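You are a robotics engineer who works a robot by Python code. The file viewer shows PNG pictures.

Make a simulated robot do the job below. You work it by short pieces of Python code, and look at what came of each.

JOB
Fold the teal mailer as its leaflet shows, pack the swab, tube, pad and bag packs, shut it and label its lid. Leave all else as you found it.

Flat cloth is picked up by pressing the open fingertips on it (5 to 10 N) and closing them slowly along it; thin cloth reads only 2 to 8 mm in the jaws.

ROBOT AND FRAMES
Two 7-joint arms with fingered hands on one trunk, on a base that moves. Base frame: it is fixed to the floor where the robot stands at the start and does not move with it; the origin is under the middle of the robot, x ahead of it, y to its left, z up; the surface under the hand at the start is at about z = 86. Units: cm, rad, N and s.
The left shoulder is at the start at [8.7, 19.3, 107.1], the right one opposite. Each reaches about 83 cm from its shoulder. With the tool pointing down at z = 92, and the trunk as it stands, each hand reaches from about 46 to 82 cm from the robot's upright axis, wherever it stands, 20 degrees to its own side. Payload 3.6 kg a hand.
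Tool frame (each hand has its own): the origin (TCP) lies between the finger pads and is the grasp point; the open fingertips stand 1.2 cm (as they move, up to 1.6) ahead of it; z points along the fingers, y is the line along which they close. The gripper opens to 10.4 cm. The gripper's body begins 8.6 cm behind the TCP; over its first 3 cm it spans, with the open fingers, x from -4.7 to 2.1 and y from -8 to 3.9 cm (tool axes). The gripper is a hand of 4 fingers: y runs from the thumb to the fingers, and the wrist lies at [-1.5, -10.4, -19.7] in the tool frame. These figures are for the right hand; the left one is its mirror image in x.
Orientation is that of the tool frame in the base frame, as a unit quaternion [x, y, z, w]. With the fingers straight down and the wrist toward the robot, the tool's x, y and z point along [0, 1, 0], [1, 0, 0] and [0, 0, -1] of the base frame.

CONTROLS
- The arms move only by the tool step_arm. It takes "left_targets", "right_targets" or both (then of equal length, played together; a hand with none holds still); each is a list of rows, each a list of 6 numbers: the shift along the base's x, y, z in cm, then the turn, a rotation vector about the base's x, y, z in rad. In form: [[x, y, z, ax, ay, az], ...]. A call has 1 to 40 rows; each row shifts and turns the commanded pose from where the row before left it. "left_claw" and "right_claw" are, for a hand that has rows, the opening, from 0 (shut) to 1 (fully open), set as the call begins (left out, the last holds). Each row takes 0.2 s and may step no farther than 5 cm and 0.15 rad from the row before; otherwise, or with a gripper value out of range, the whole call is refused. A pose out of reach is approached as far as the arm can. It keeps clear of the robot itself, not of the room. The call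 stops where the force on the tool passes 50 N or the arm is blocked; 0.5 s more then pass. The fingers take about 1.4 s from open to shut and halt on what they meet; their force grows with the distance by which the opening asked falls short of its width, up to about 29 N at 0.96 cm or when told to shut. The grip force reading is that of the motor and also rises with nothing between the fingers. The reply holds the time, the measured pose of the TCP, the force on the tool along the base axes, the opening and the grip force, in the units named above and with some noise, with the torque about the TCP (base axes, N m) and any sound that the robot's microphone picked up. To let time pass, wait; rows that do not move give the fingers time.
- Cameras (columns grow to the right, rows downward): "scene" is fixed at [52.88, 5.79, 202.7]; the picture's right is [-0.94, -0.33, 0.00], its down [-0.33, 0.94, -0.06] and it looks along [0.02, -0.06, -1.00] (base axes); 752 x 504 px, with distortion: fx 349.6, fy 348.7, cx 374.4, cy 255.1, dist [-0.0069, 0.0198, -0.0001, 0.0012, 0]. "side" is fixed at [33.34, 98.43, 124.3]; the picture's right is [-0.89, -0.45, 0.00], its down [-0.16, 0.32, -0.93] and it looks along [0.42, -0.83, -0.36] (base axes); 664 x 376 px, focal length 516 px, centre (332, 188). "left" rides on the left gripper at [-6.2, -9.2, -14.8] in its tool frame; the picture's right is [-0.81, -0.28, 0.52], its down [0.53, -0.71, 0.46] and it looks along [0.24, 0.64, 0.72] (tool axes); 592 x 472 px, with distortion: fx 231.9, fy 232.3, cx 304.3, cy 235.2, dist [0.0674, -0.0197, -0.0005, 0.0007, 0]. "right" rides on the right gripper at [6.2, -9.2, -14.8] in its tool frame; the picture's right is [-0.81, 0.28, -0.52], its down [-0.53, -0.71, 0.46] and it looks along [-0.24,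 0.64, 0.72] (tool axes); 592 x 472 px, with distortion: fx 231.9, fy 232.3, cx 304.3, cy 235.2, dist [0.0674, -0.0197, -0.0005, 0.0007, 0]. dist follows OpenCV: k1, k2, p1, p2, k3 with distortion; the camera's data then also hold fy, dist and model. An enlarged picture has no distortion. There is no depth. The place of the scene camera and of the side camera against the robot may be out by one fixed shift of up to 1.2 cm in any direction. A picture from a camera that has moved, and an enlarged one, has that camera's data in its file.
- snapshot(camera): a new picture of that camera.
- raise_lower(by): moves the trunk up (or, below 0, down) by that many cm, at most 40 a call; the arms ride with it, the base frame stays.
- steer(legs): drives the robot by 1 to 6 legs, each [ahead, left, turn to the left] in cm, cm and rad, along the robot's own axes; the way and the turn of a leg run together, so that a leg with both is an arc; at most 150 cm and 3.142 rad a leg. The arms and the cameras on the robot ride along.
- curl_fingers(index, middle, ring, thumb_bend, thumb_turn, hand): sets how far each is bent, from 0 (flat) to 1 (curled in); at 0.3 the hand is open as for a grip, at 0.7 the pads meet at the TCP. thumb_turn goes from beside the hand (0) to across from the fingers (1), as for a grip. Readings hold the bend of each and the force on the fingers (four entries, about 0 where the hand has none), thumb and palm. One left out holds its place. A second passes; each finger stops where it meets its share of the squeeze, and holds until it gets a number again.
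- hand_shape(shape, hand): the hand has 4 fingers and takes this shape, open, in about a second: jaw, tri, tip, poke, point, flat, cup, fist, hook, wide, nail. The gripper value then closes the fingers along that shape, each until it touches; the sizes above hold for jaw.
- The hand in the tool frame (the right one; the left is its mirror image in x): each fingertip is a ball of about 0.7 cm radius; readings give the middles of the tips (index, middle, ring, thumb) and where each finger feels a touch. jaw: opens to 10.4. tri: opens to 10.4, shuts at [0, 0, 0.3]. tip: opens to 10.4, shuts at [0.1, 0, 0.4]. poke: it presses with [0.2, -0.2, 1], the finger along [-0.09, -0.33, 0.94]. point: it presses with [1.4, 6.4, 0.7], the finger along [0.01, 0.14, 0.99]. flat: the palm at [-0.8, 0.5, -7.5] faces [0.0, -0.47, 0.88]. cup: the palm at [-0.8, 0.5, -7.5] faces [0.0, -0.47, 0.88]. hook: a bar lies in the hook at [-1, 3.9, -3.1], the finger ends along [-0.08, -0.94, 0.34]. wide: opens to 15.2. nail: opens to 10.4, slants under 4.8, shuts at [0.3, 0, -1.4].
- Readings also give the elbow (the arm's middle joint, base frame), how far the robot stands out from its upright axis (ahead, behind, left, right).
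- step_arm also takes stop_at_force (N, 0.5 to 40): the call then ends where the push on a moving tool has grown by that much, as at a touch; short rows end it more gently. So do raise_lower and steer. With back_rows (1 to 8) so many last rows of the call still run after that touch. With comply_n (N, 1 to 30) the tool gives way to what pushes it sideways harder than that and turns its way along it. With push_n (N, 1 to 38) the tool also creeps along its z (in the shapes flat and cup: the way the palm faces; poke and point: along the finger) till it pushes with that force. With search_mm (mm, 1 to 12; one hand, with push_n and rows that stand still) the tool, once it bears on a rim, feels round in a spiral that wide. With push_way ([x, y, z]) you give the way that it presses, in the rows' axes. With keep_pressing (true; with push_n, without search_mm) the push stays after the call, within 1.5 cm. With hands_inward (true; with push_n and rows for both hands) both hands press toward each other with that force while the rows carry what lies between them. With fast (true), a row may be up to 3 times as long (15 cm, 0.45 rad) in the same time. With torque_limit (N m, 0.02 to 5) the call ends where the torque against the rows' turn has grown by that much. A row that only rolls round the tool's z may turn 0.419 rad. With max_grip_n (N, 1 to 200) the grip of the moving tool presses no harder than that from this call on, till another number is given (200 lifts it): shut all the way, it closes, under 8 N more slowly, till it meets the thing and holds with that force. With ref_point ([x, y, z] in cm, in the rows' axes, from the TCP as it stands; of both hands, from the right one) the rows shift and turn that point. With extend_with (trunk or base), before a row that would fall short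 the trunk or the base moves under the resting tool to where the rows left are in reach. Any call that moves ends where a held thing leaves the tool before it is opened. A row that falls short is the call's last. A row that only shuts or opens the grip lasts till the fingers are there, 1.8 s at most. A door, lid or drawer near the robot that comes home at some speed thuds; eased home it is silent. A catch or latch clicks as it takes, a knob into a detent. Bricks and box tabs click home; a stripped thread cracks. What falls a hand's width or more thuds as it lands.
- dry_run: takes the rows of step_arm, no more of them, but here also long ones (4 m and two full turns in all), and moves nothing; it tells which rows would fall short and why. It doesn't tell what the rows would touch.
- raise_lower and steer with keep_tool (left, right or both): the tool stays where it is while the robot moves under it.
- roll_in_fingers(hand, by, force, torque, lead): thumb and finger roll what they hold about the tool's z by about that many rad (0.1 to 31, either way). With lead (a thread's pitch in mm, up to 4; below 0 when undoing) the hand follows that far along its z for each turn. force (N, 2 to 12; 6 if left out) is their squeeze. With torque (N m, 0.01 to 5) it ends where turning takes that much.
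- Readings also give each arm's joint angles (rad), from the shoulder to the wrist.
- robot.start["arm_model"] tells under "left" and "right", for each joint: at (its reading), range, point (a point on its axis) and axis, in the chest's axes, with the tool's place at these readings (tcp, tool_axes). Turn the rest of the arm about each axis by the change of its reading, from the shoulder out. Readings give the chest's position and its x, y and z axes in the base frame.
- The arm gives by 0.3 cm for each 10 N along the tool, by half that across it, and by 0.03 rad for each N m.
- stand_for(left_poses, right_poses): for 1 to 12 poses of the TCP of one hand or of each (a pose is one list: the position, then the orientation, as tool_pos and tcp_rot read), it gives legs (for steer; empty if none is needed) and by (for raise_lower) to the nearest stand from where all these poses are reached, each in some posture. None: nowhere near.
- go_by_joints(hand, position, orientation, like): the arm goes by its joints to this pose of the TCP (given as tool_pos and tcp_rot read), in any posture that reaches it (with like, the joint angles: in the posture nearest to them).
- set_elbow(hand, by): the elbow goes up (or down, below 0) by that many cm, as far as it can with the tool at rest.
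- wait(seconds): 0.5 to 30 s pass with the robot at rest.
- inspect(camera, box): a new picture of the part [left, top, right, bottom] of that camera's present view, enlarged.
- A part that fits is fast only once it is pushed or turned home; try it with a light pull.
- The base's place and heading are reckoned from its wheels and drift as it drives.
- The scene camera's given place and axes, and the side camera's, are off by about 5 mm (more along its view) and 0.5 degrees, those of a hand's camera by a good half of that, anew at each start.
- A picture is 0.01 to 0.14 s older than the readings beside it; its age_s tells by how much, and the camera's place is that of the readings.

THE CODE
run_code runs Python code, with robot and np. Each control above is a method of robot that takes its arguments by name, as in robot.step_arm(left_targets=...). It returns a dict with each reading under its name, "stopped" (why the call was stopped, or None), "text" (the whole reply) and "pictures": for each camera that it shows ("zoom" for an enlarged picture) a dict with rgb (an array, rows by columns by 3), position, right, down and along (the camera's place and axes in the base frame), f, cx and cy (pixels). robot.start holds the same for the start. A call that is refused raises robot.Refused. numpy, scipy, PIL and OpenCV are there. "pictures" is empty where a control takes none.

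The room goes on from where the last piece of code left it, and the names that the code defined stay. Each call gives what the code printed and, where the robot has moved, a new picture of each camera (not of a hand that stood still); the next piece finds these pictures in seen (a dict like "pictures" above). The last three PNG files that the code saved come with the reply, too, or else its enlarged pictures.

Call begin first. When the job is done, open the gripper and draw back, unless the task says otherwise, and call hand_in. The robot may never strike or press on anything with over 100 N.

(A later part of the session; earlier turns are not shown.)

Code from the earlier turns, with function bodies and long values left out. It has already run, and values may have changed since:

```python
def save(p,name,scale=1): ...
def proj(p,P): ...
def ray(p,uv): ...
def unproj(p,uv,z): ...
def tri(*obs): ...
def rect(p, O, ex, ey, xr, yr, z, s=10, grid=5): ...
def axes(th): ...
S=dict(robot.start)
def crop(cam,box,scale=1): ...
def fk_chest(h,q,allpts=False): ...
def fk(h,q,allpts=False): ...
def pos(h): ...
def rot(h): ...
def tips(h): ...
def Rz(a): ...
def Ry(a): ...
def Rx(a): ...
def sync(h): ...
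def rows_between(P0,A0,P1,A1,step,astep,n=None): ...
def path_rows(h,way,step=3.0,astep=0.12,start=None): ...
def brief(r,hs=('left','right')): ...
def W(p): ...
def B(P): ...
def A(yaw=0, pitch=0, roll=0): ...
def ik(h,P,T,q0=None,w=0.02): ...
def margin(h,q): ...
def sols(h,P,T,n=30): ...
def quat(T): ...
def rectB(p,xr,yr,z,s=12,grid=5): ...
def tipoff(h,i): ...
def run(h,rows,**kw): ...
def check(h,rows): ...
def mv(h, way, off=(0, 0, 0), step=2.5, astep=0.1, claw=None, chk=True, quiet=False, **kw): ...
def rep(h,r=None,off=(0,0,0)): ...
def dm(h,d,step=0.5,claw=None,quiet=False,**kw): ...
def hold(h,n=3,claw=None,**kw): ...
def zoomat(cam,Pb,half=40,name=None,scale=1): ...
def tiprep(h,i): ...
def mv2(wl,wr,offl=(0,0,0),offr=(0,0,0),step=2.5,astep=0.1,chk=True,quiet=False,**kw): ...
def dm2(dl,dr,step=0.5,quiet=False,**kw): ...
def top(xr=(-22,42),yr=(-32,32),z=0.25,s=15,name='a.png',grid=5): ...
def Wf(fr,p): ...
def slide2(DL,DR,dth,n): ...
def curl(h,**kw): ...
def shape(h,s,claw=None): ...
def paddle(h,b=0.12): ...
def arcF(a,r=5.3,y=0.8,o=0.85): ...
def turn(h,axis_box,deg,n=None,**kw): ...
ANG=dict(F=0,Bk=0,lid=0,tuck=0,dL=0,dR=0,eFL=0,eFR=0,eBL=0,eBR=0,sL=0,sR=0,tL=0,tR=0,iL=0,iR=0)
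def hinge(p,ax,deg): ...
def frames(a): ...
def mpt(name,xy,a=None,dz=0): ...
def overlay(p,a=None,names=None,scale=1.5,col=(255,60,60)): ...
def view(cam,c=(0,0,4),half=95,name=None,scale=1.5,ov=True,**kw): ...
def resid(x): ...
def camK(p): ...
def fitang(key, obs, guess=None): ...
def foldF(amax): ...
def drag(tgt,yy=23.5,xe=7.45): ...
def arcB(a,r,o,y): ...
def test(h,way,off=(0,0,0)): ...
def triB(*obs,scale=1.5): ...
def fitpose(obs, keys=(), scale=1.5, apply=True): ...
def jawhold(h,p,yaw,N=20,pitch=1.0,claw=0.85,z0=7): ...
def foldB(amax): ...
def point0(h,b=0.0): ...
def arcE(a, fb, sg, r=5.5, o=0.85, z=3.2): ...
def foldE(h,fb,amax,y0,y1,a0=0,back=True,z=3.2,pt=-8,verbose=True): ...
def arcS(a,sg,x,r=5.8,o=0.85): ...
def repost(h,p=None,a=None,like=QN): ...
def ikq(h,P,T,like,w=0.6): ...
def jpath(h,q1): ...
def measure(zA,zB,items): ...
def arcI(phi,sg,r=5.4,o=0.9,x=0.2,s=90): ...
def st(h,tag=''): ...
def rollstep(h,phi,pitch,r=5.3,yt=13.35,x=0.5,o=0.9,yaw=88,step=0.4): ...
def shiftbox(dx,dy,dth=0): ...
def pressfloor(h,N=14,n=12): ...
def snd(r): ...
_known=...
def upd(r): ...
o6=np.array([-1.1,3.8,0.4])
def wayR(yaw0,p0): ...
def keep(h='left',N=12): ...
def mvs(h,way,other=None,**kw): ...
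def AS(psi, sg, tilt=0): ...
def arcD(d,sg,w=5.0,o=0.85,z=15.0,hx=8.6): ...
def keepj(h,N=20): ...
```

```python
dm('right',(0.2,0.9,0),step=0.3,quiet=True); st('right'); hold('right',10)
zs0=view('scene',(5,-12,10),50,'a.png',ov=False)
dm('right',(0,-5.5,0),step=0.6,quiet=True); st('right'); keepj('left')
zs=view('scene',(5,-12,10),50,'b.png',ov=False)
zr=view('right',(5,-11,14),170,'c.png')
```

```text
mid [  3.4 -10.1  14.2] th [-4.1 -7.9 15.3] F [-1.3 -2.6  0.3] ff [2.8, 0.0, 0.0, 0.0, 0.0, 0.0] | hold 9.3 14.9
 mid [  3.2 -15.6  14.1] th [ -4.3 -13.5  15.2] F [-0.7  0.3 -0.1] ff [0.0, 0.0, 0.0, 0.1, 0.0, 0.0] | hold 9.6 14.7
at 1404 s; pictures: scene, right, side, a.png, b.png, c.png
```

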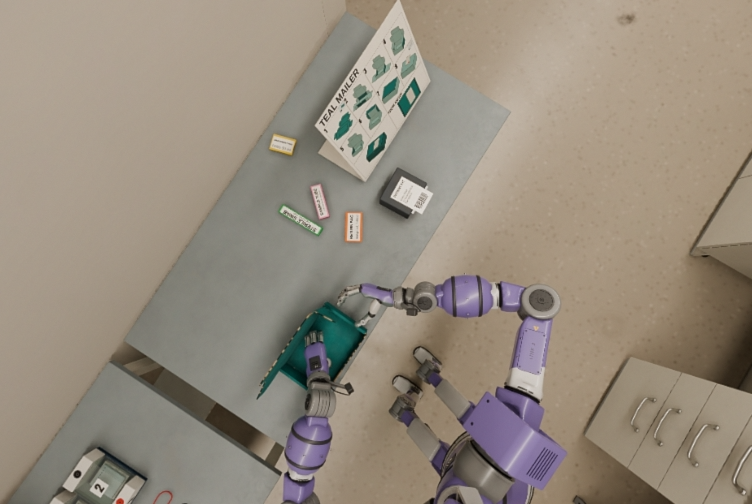

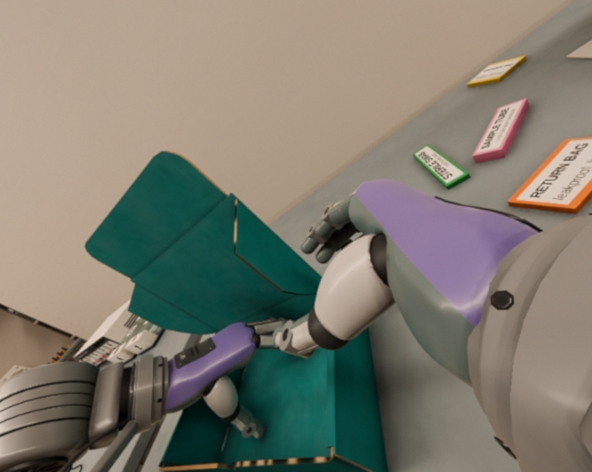

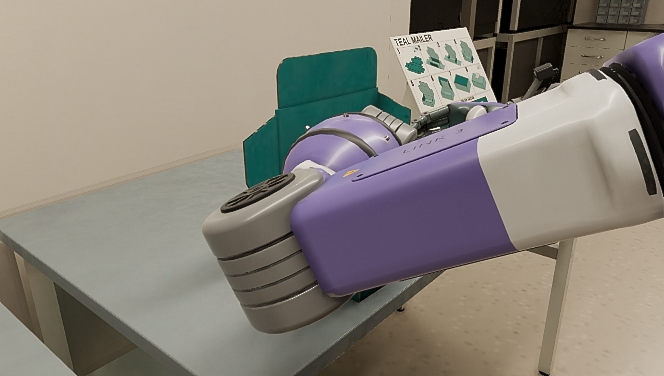

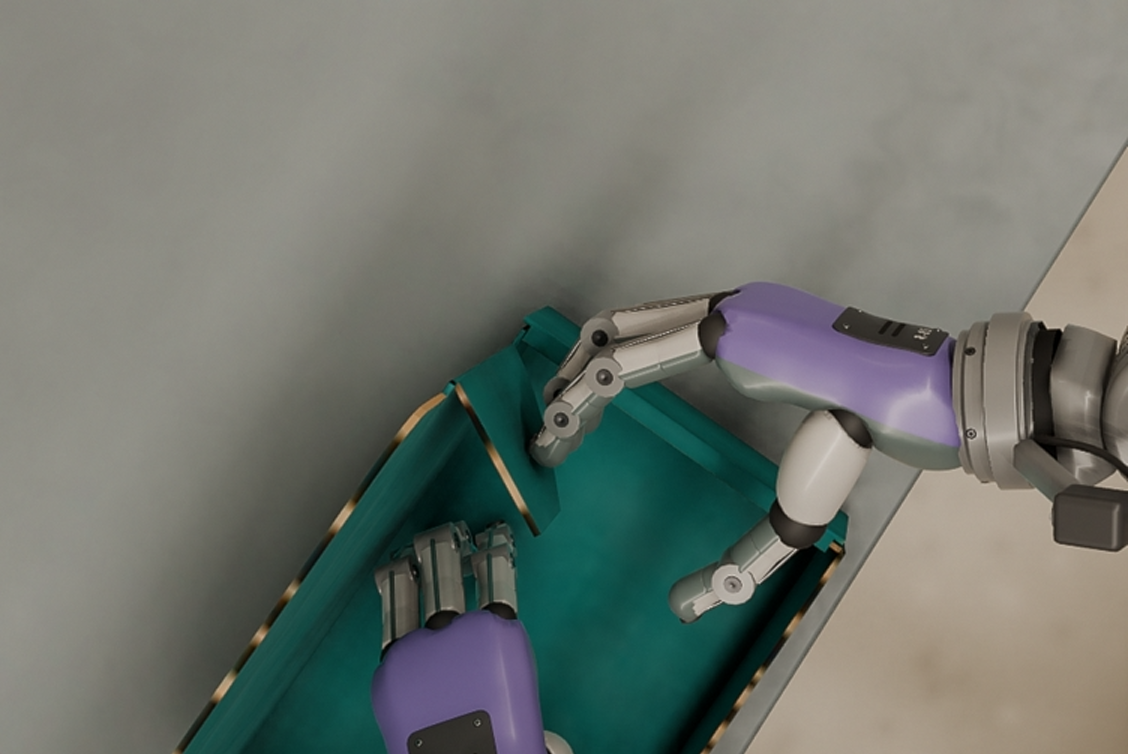

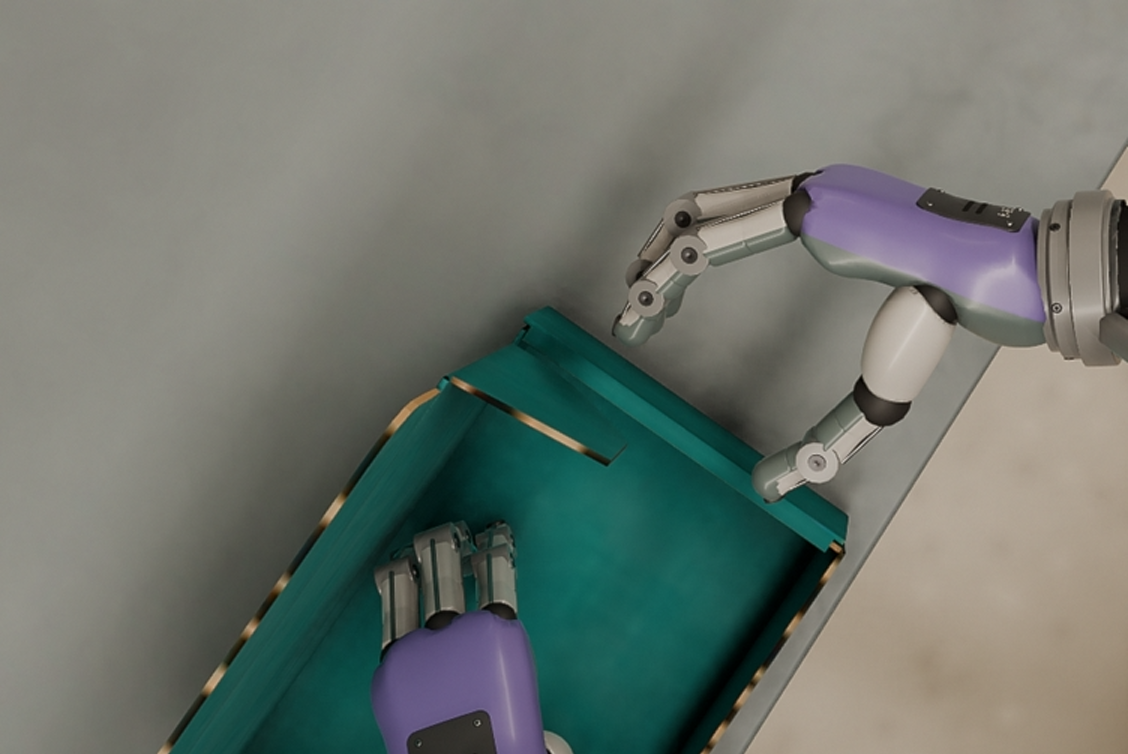

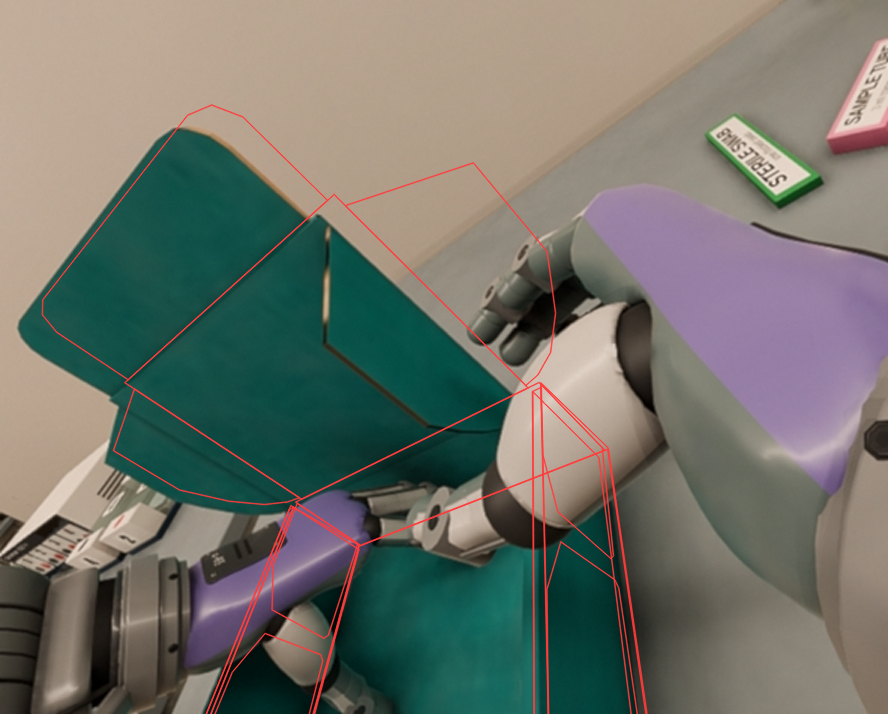

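```python
ANG.update(dR=88,lid=3)
mv('right',[((-2,-19,16),None),((-4,-17,17),A(50,15))],off=o6,step=1.8,claw=0.85)
dm('left',(0,0,2),step=0.5,quiet=True)
mv('left',[((0,1,12),None),((-5,13,13),A(-20,3))],step=1.5,claw=0.85)
hold('left',3,claw=0.5)
mv('right',[((-2,-5,14),A(38,1))],step=1.8)
jawhold('right',(0,-1),38,N=26)
oiL=tipoff('left',0)
mv('left',[((-1.5,11.65,10.0),None)],off=oiL,step=0.8)
zr=view('right',(-2,11.7,5),110,'a.png')
zl=view('left',(-2,11.7,7.5),70,'b.png')
view('right',(-4.1,11.5,0.4),22,'c.png',ov=False)
```

```text
right pt [ -3.72 -16.99  17.01] F [-0.   0.1  0.7] ff [0.0, 0.0, 0.1, 0.0, 0.0, 0.0] w 8.95 
   >> stopped in row 4 (left hand): the held thing left the tool; the commanded pose is now the measured one
  left pt [-5.05 13.01 13.01] F [-0.5 -0.  -0.2] ff [0.1, 0.1, 0.1, 0.0, 0.0, 0.0] w 8.93 
  right pt [-2.06 -4.97 13.94] F [-0.1 -0.3  0.1] ff [0.0, 0.0, 0.0, 0.0, 0.1, 0.1] w 8.95 
   >> stopped in row 8 (right hand): the force on the tool changed by as much as was asked; the commanded pose now lies on the row's line, as far along as the tool got
  right pt [ 0.15 -1.08  1.32] F [-4.9 -2.2 24.3] ff [0.0, 11.2, 0.0, 0.1, 13.1, 0.0] w 8.87 
    [[4.9, 1.2, 1.0], [-4.0, -4.3, 0.9]]
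  left pt [-1.31 11.69  9.99] F [ 0.6  0.7 -0.3] ff [0.0, 0.0, 0.0, 0.1, 0.1, 0.0] w 5.22
at 1430 s; pictures: scene, right, left, side, a.png, b.png, c.png
```

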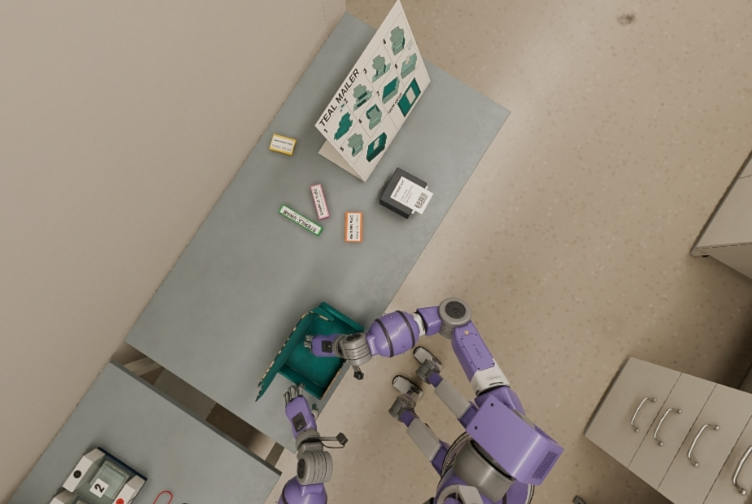

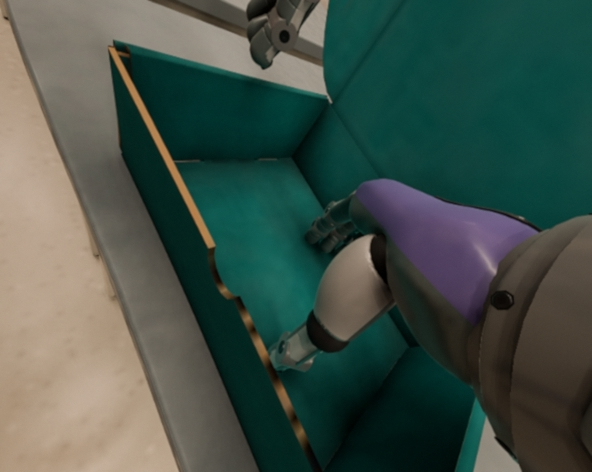

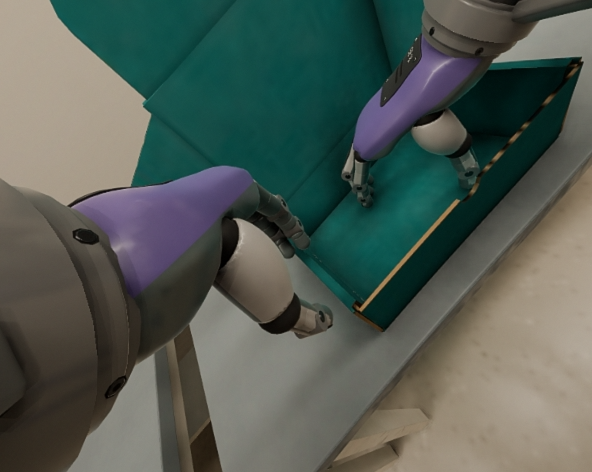

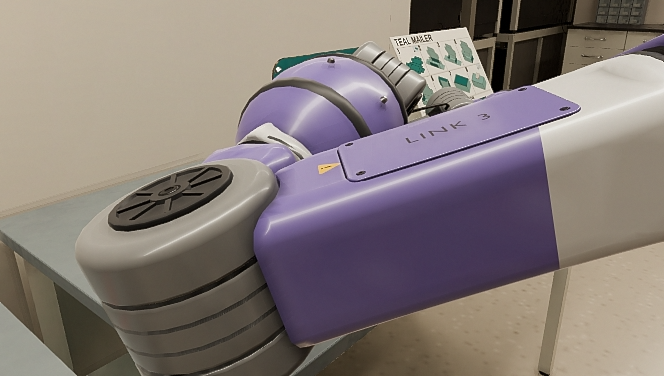

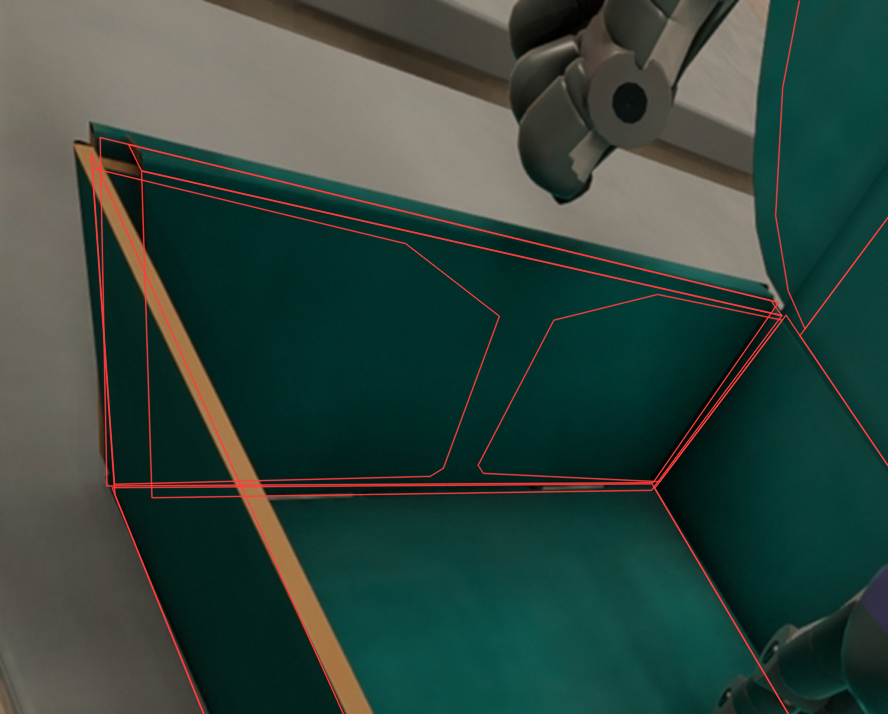

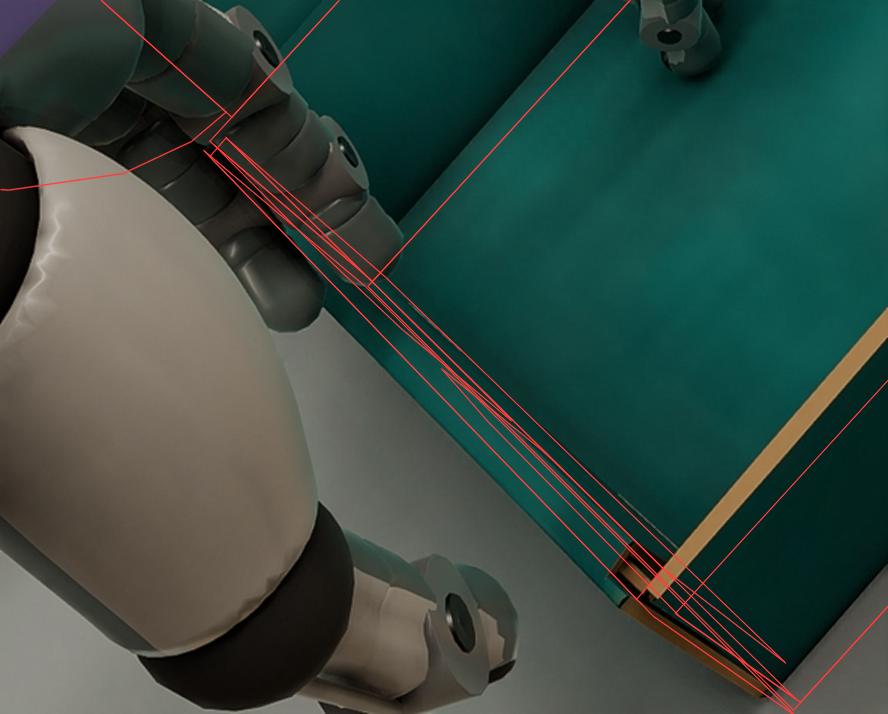

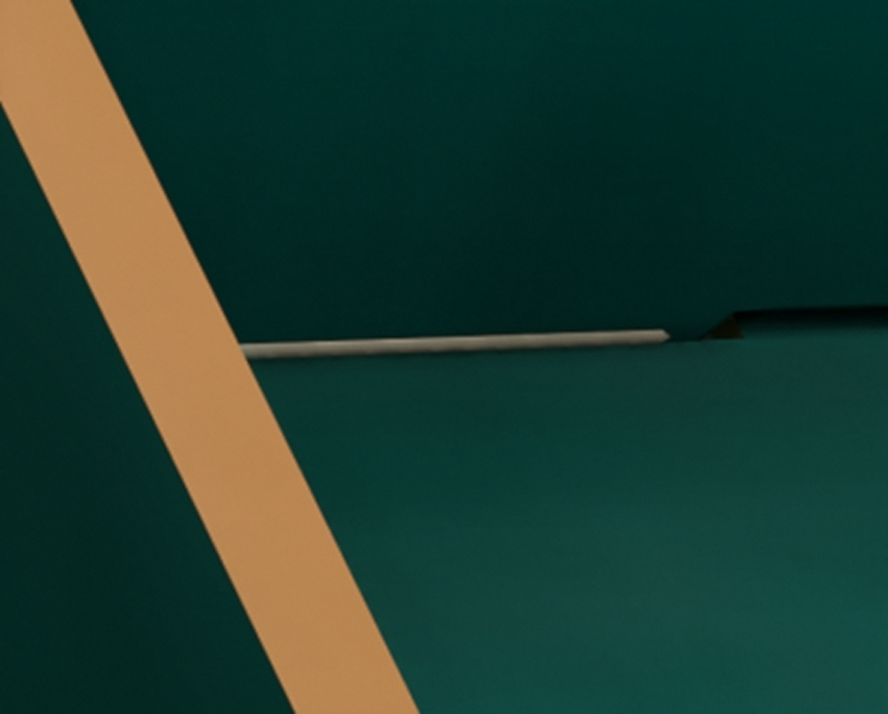

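```python
dm('left',(0,0.2,-0.8),step=0.4,quiet=True)
for i in range(14):
    r=dm('left',(0,0,-0.35 if S['left_finger forces'][0]<0.3 else -0.2),step=0.2,quiet=True); tiprep('left',0)
    if S['left_finger forces'][0]>19: break
hold('left',10); tiprep('left',0); st('right'); print(S['left_touch'])
view('right',(-4.1,11.5,0.4),22,'b.png',ov=False)
view('left',(-5,11.7,7.5),70,'c.png',ov=False)
```

```text
tip [-1.33 11.83  8.72] F [0.1 0.4 0.1] ff [0.0, 0.1, 0.0, 0.1, 0.1, 0.0]
   tip [-1.32 11.74  8.5 ] F [-0.8  0.4 -0.5] ff [0.0, 0.1, 0.1, 0.0, 0.1, 0.0]
   tip [-1.28 11.93  8.16] F [-0.1 -0.1  3.6] ff [0.0, 2.1, 0.0, 0.0, 0.0, 0.0]
   tip [-1.26 11.92  8.17] F [0.2 0.7 7.1] ff [0.0, 7.1, 0.0, 0.0, 0.0, 0.0]
   tip [-1.28 11.83  8.13] F [ 0.4  0.2 12.5] ff [0.0, 12.3, 0.0, 0.0, 0.1, 0.1]
   tip [-1.24 11.81  8.14] F [ 0.7  0.9 17.2] ff [0.2, 17.6, 0.0, 0.0, 0.0, 0.0]
   tip [-1.15 11.92  8.07] F [-1.1  0.9 23.3] ff [0.0, 24.1, 0.0, 0.1, 0.0, 0.1]
   tip [-1.1  11.79  8.14] F [-3.4  2.2 29.2] ff [0.0, 30.0, 0.0, 0.1, 0.0, 0.1]
   tip [-1.11 11.76  8.14] F [-4.6  2.5 35.2] ff [0.0, 35.5, 0.0, 0.1, 0.0, 0.0]
   tip [-1.08 11.61  7.96] F [-4.3  3.  36.8] ff [0.0, 38.9, 0.1, 0.1, 0.0, 0.0]
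   tip [-0.94 11.73  8.06] F [-5.   3.2 42.2] ff [0.2, 43.5, 0.1, 0.0, 0.0, 0.1]
   tip [-0.92 11.78  7.89] F [-5.3  4.2 45.5] ff [0.5, 47.6, 0.0, 0.1, 0.1, 0.1]
   tip [-0.87 11.62  7.85] F [-4.7  3.8 48.8] ff [0.7, 49.3, 0.1, 0.0, 0.0, 0.0]
   >> stops so far: 1, the hardest at 50 N
   >> stopped in row 1 (left hand): the force on the tool passed its limit at 50 N (the readings are from after the stop); the commanded pose is now the measured one
   tip [-0.43 11.7   8.33] F [-0.9  1.8  9.7] ff [0.8, 10.2, 0.0, 0.1, 0.0, 0.0]
   >> heard: click, click
   >> stops so far: 1, the hardest at 50 N
   tip [-0.24 11.82  8.24] F [ 0.4 -0.1  8.5] ff [7.3, 0.0, 0.0, 0.0, 0.0, 0.0]
 mid [4.9 1.2 1.1] th [-3.9 -4.3  1. ] F [-0.7  0.3  3.6] ff [0.0, 3.0, 0.0, 0.0, 0.4, 0.1] | hold 0.0 0.0
[[-0.17, 3.53, 1.23], None, None, None]
at 1445 s; hardest force stop 50 N; pictures: scene, left, side, b.png, c.png
```

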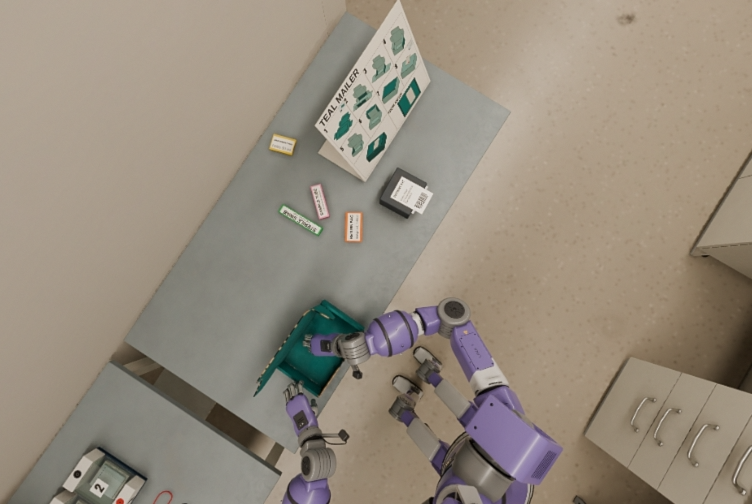

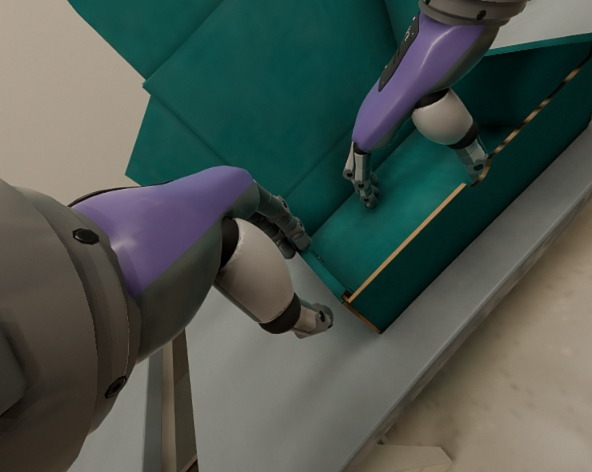

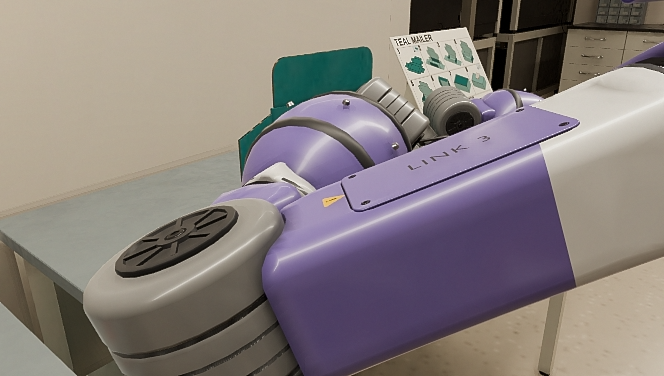

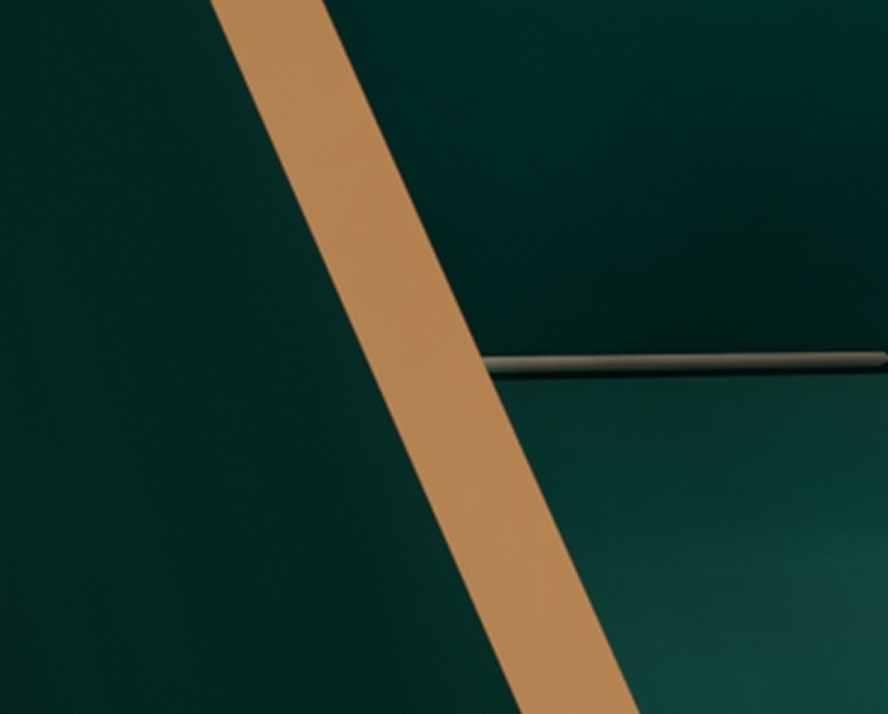

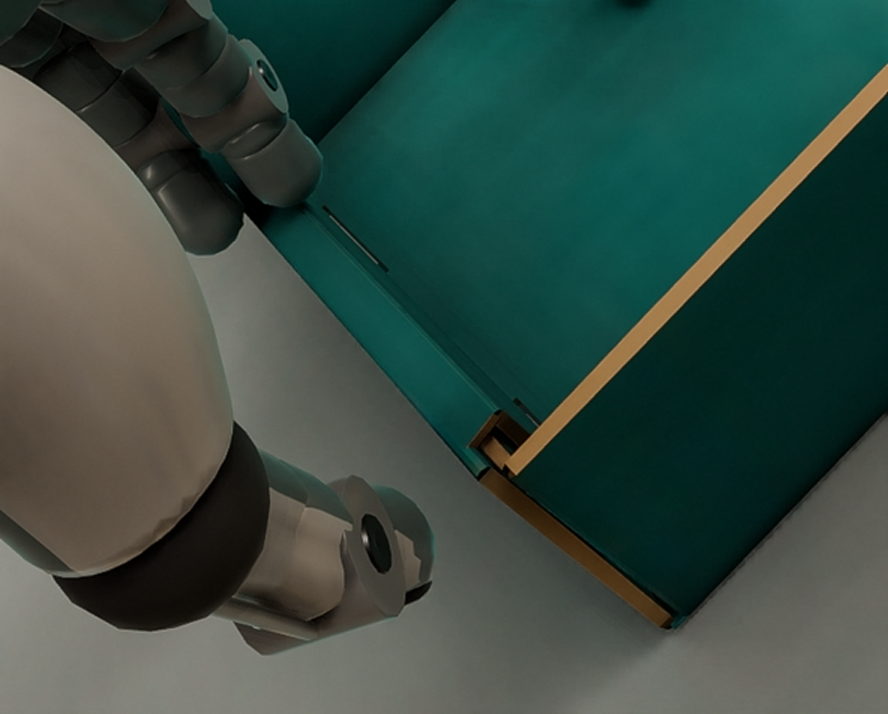

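```python
def Ftot(h): return float(np.linalg.norm(S[h+'_wrist_force']))
dm('left',(0,0,2),step=0.4,quiet=True); st('left'); st('right')
zr=view('right',(-1,11.7,4),120,'a.png')
view('right',(3,11.5,0.4),30,'b.png',ov=False)
zl=view('left',(-2,2,5),200,'c.png')
```

```text
>> stops so far: 1, the hardest at 50 N
 mid [-0.1 13.3  9.7] th [-6.5 14.5  8.9] F [-0.1 -0.3  0.3] ff [0.0, 0.1, 0.0, 0.0, 0.0, 0.1] | hold 3.4 1.3
 mid [4.9 1.2 1.1] th [-3.8 -4.2  1.1] F [-0.7 -0.7  5.1] ff [0.0, 3.4, 0.1, 0.0, 1.3, 0.0] | hold 0.1 0.0
at 1446 s; pictures: scene, left, side, a.png, b.png, c.png
```

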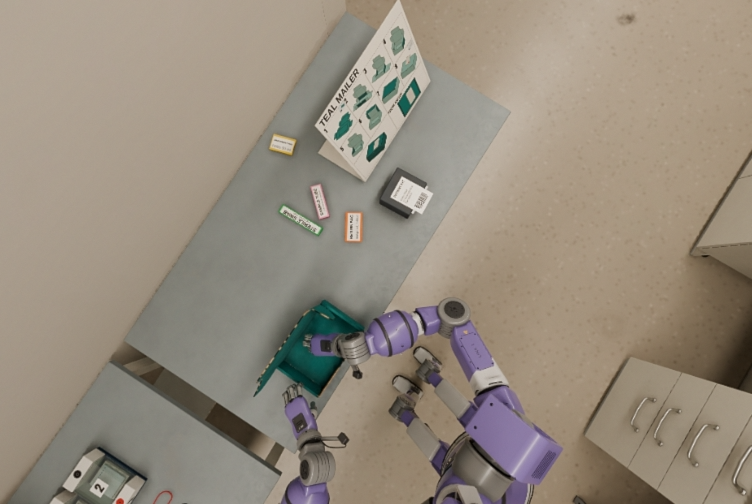

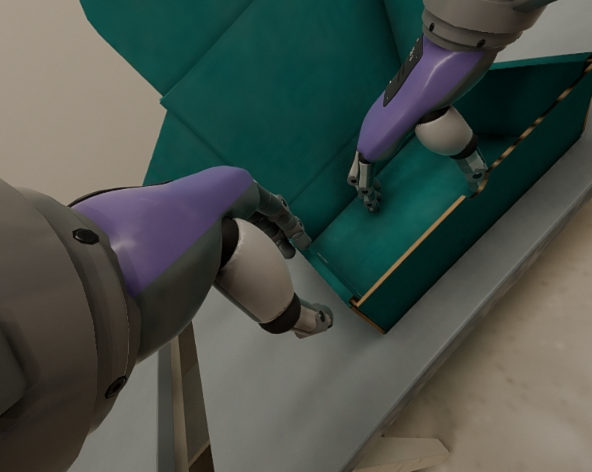

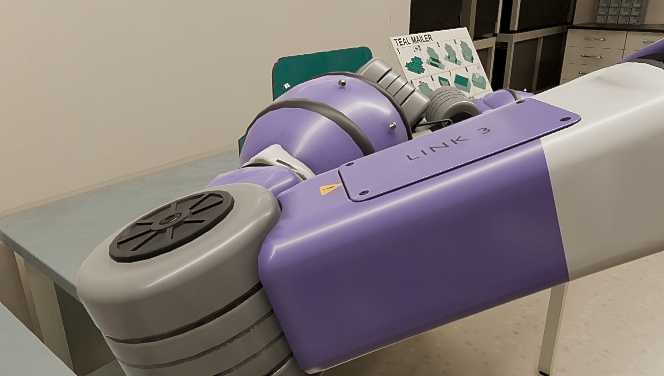

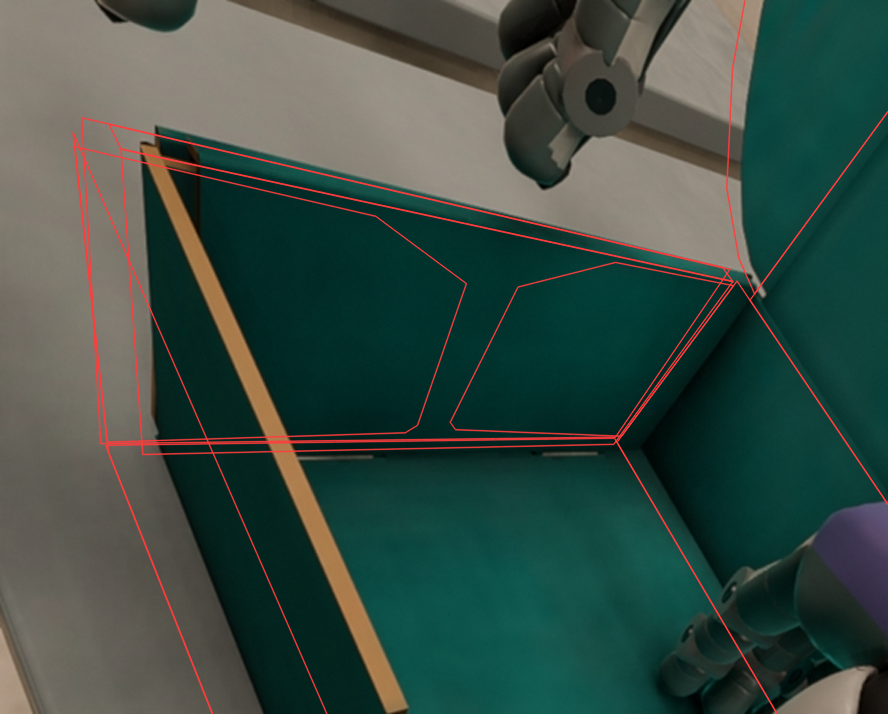

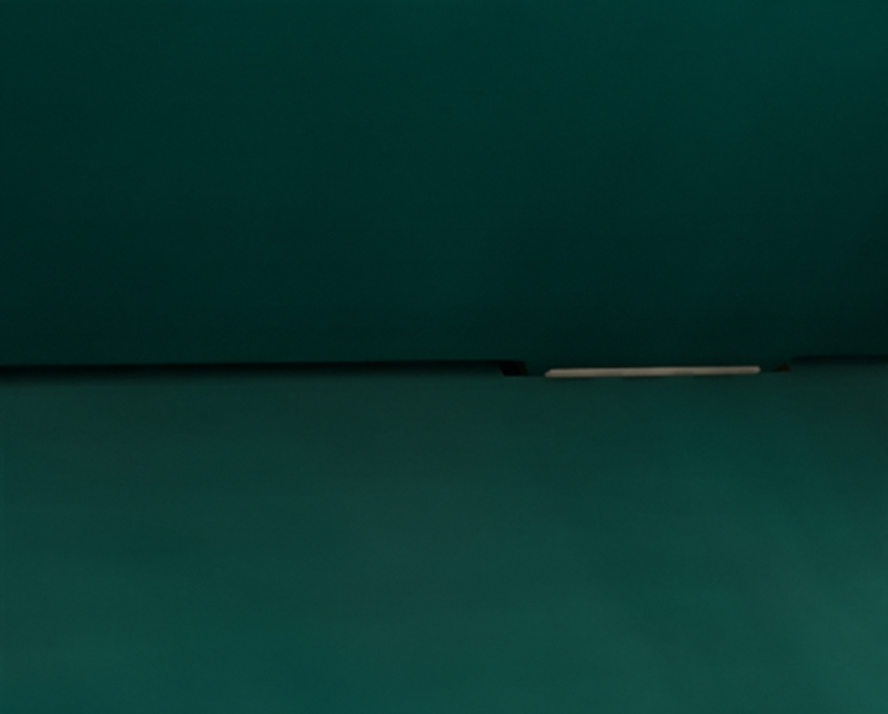

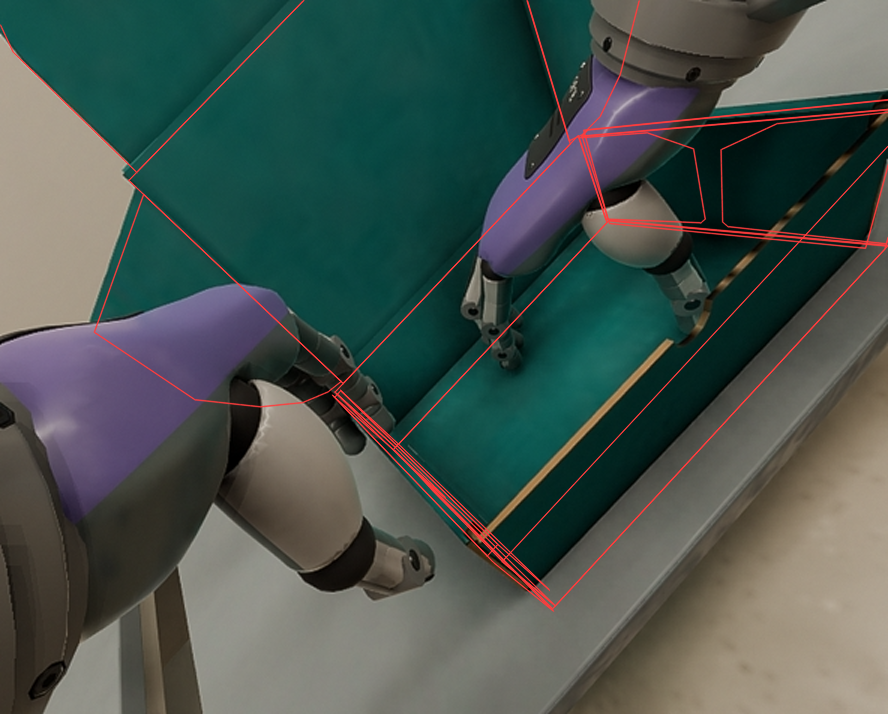

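```python
fitpose([(zr,'sL',(-7.95,19.6),(157,129)),(zr,'sL',(-7.95,12.3),(156,425)),(zr,'sL',(7.95,19.6),(750,277)),(zr,'F',(-15.12,12),(146,146)),(zl,'F',(-15.12,12),(481,540)),(zl,'F',(-7.87,12),(536,590))],keys=('F','sL'))
def press(h,N,d=(0,0,-1),free=0.35,fine=0.15,n=16,verbose=True):
    d=np.array(d,float)
    for i in range(n):
        ff=S[h+'_finger forces']; f=max(sum(ff),Ftot(h)-1)
        if f>=N: break
        r=dm(h,d*(free if sum(ff)<0.5 else fine),step=0.2,quiet=True)
        if verbose: st(h)
        if r['stopped']: break
keepj('right',24)
mv('left',[((-1.5,11.8,9.6),A(-10,3,-12))],off=oiL,step=0.5)
T=B(tips('left')); print(T.round(2))
if T[1][2]<T[0][2]:
    mv('left',[((-1.5,11.8,9.6),A(-10,3,12))],off=oiL,step=0.5); print(B(tips('left')).round(2))
zl=view('left',(-3,11.7,7.5),70,'b.png')
```

```text
shift [ 0.89  0.06 -0.92] {'F': np.float64(87.7), 'sL': np.float64(89.9)} res [ 2. -1. -3. 10.  2. -2.  2. -4. -1.  6. -0.  1.]
in table frame [ 4.92 -1.72  0.  ] -2.38
   >> stops so far: 1, the hardest at 50 N
   >> stops so far: 1, the hardest at 50 N
   >> stops so far: 1, the hardest at 50 N
   >> stops so far: 1, the hardest at 50 N
   >> stops so far: 1, the hardest at 50 N
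   >> stops so far: 1, the hardest at 50 N
   >> stops so far: 1, the hardest at 50 N
   >> stops so far: 1, the hardest at 50 N
   >> stops so far: 1, the hardest at 50 N
   >> stops so far: 1, the hardest at 50 N
    renewed [0.1, 8.2, 0.1, 0.0, 13.7, 0.0]
   >> stops so far: 1, the hardest at 50 N
  left pt [-1.59 11.78  9.73] F [-0.6 -1.   1.1] ff [0.0, 0.0, 0.1, 0.1, 0.1, 0.1] w 5.13 
[[-1.64 11.81  9.76]
 [-1.35 13.44  9.35]
 [-0.86 15.04  9.45]
 [-7.95 13.58  9.35]]
   >> stops so far: 1, the hardest at 50 N
  left pt [-1.54 11.79  9.54] F [-0.9  0.1 -0.6] ff [0.1, 0.1, 0.0, 0.0, 0.0, 0.0] w 5.13 
[[-1.59 11.8   9.57]
 [-1.34 13.46  9.87]
 [-0.92 14.89 10.64]
 [-7.93 13.52  9.43]]
at 1454 s; pictures: scene, left, side, b.png
```

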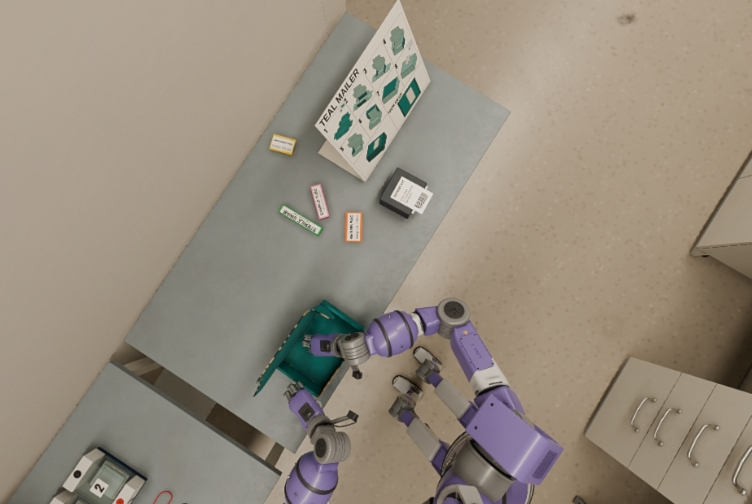

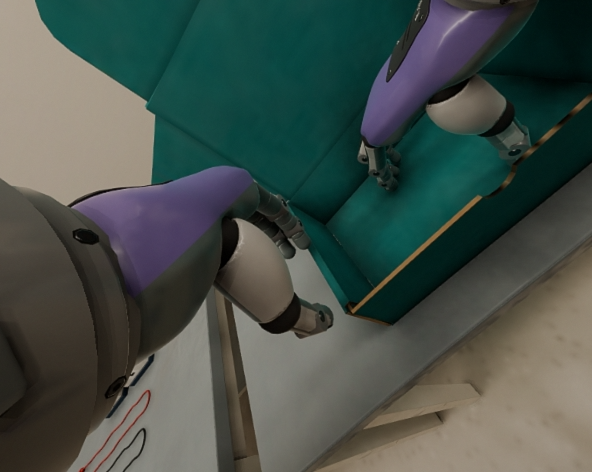

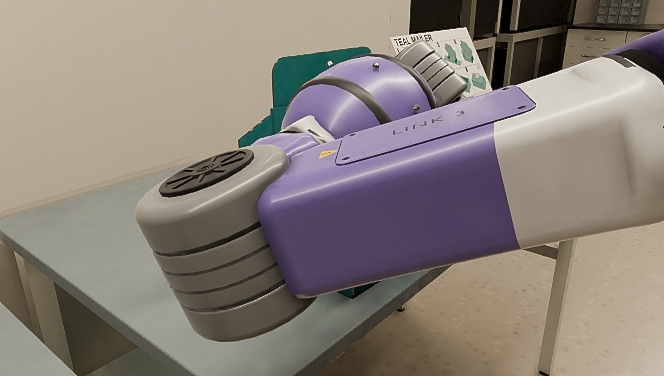

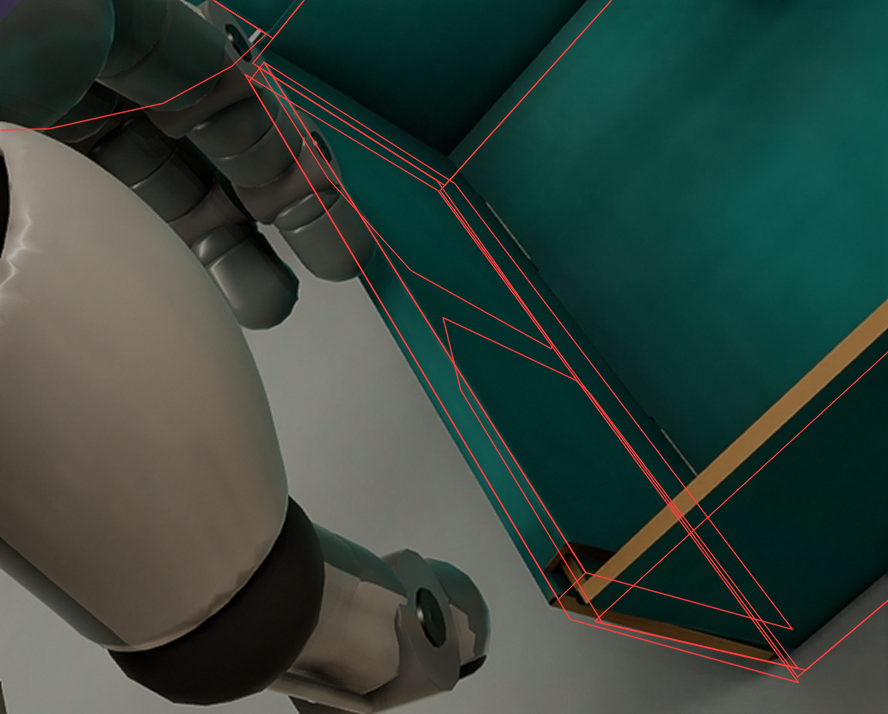

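```python
_known.add('stops so far')
dm('left',(0,-0.1,-0.6),step=0.3,quiet=True)
press('left',18); print(S['left_touch'])
hold('left',10); st('left')
view('right',(3,11.5,0.4),30,'b.png',ov=False)
view('left',(-5,11.7,7.5),70,'c.png',ov=False)
```

```text
mid [-1.3 13.4  8.9] th [-7.8 13.5  8.4] F [ 0.7  0.1 -0.3] ff [0.0, 0.0, 0.0, 0.0, 0.0, 0.1] | hold 10.1 11.6
 mid [-1.3 13.3  8.8] th [-7.9 13.4  8.3] F [-0.5  0.3  2.3] ff [2.5, 0.0, 0.0, 0.0, 0.1, 0.0] | hold 9.7 11.9
 mid [-1.3 13.3  8.8] th [-7.9 13.4  8.3] F [-1.1 -0.4  6.1] ff [6.2, 0.0, 0.1, 0.0, 0.0, 0.0] | hold 9.3 12.8
 mid [-1.2 13.3  8.7] th [-7.8 13.3  8.2] F [-0.5  0.3  7.3] ff [7.8, 0.0, 0.0, 0.0, 0.0, 0.1] | hold 7.0 14.0
   >> heard: click, click
 mid [-1.3 13.2  8.7] th [-7.8 13.3  8.2] F [-2.   0.4  9.2] ff [10.2, 0.0, 0.0, 0.1, 0.0, 0.0] | hold 9.5 11.7
 mid [-1.3 13.2  8.7] th [-7.8 13.3  8.2] F [-2.1  0.4 11.7] ff [12.1, 0.0, 0.0, 0.0, 0.0, 0.0] | hold 8.2 13.5
 mid [-1.2 13.2  8.7] th [-7.8 13.3  8.1] F [-3.2  1.2 13.4] ff [14.2, 0.1, 0.1, 0.0, 0.1, 0.0] | hold 9.2 12.4
 mid [-1.2 13.3  8.6] th [-7.8 13.3  8. ] F [-4.  -0.3 16.8] ff [17.3, 0.0, 0.0, 0.1, 0.0, 0.1] | hold 8.5 12.7
 mid [-1.2 13.2  8.7] th [-7.8 13.3  8. ] F [-4.8  0.1 21. ] ff [20.7, 0.0, 0.1, 0.1, 0.1, 0.1] | hold 6.7 13.9
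[[-0.46, 3.4, 1.24], None, None, None]
 mid [-1.3 13.2  8.6] th [-7.8 13.3  7.9] F [-5.1  0.9 19.3] ff [18.2, 0.1, 0.0, 0.0, 0.2, 0.1] | hold 7.8 13.7
at 1464 s; pictures: scene, left, side, b.png, c.png
```

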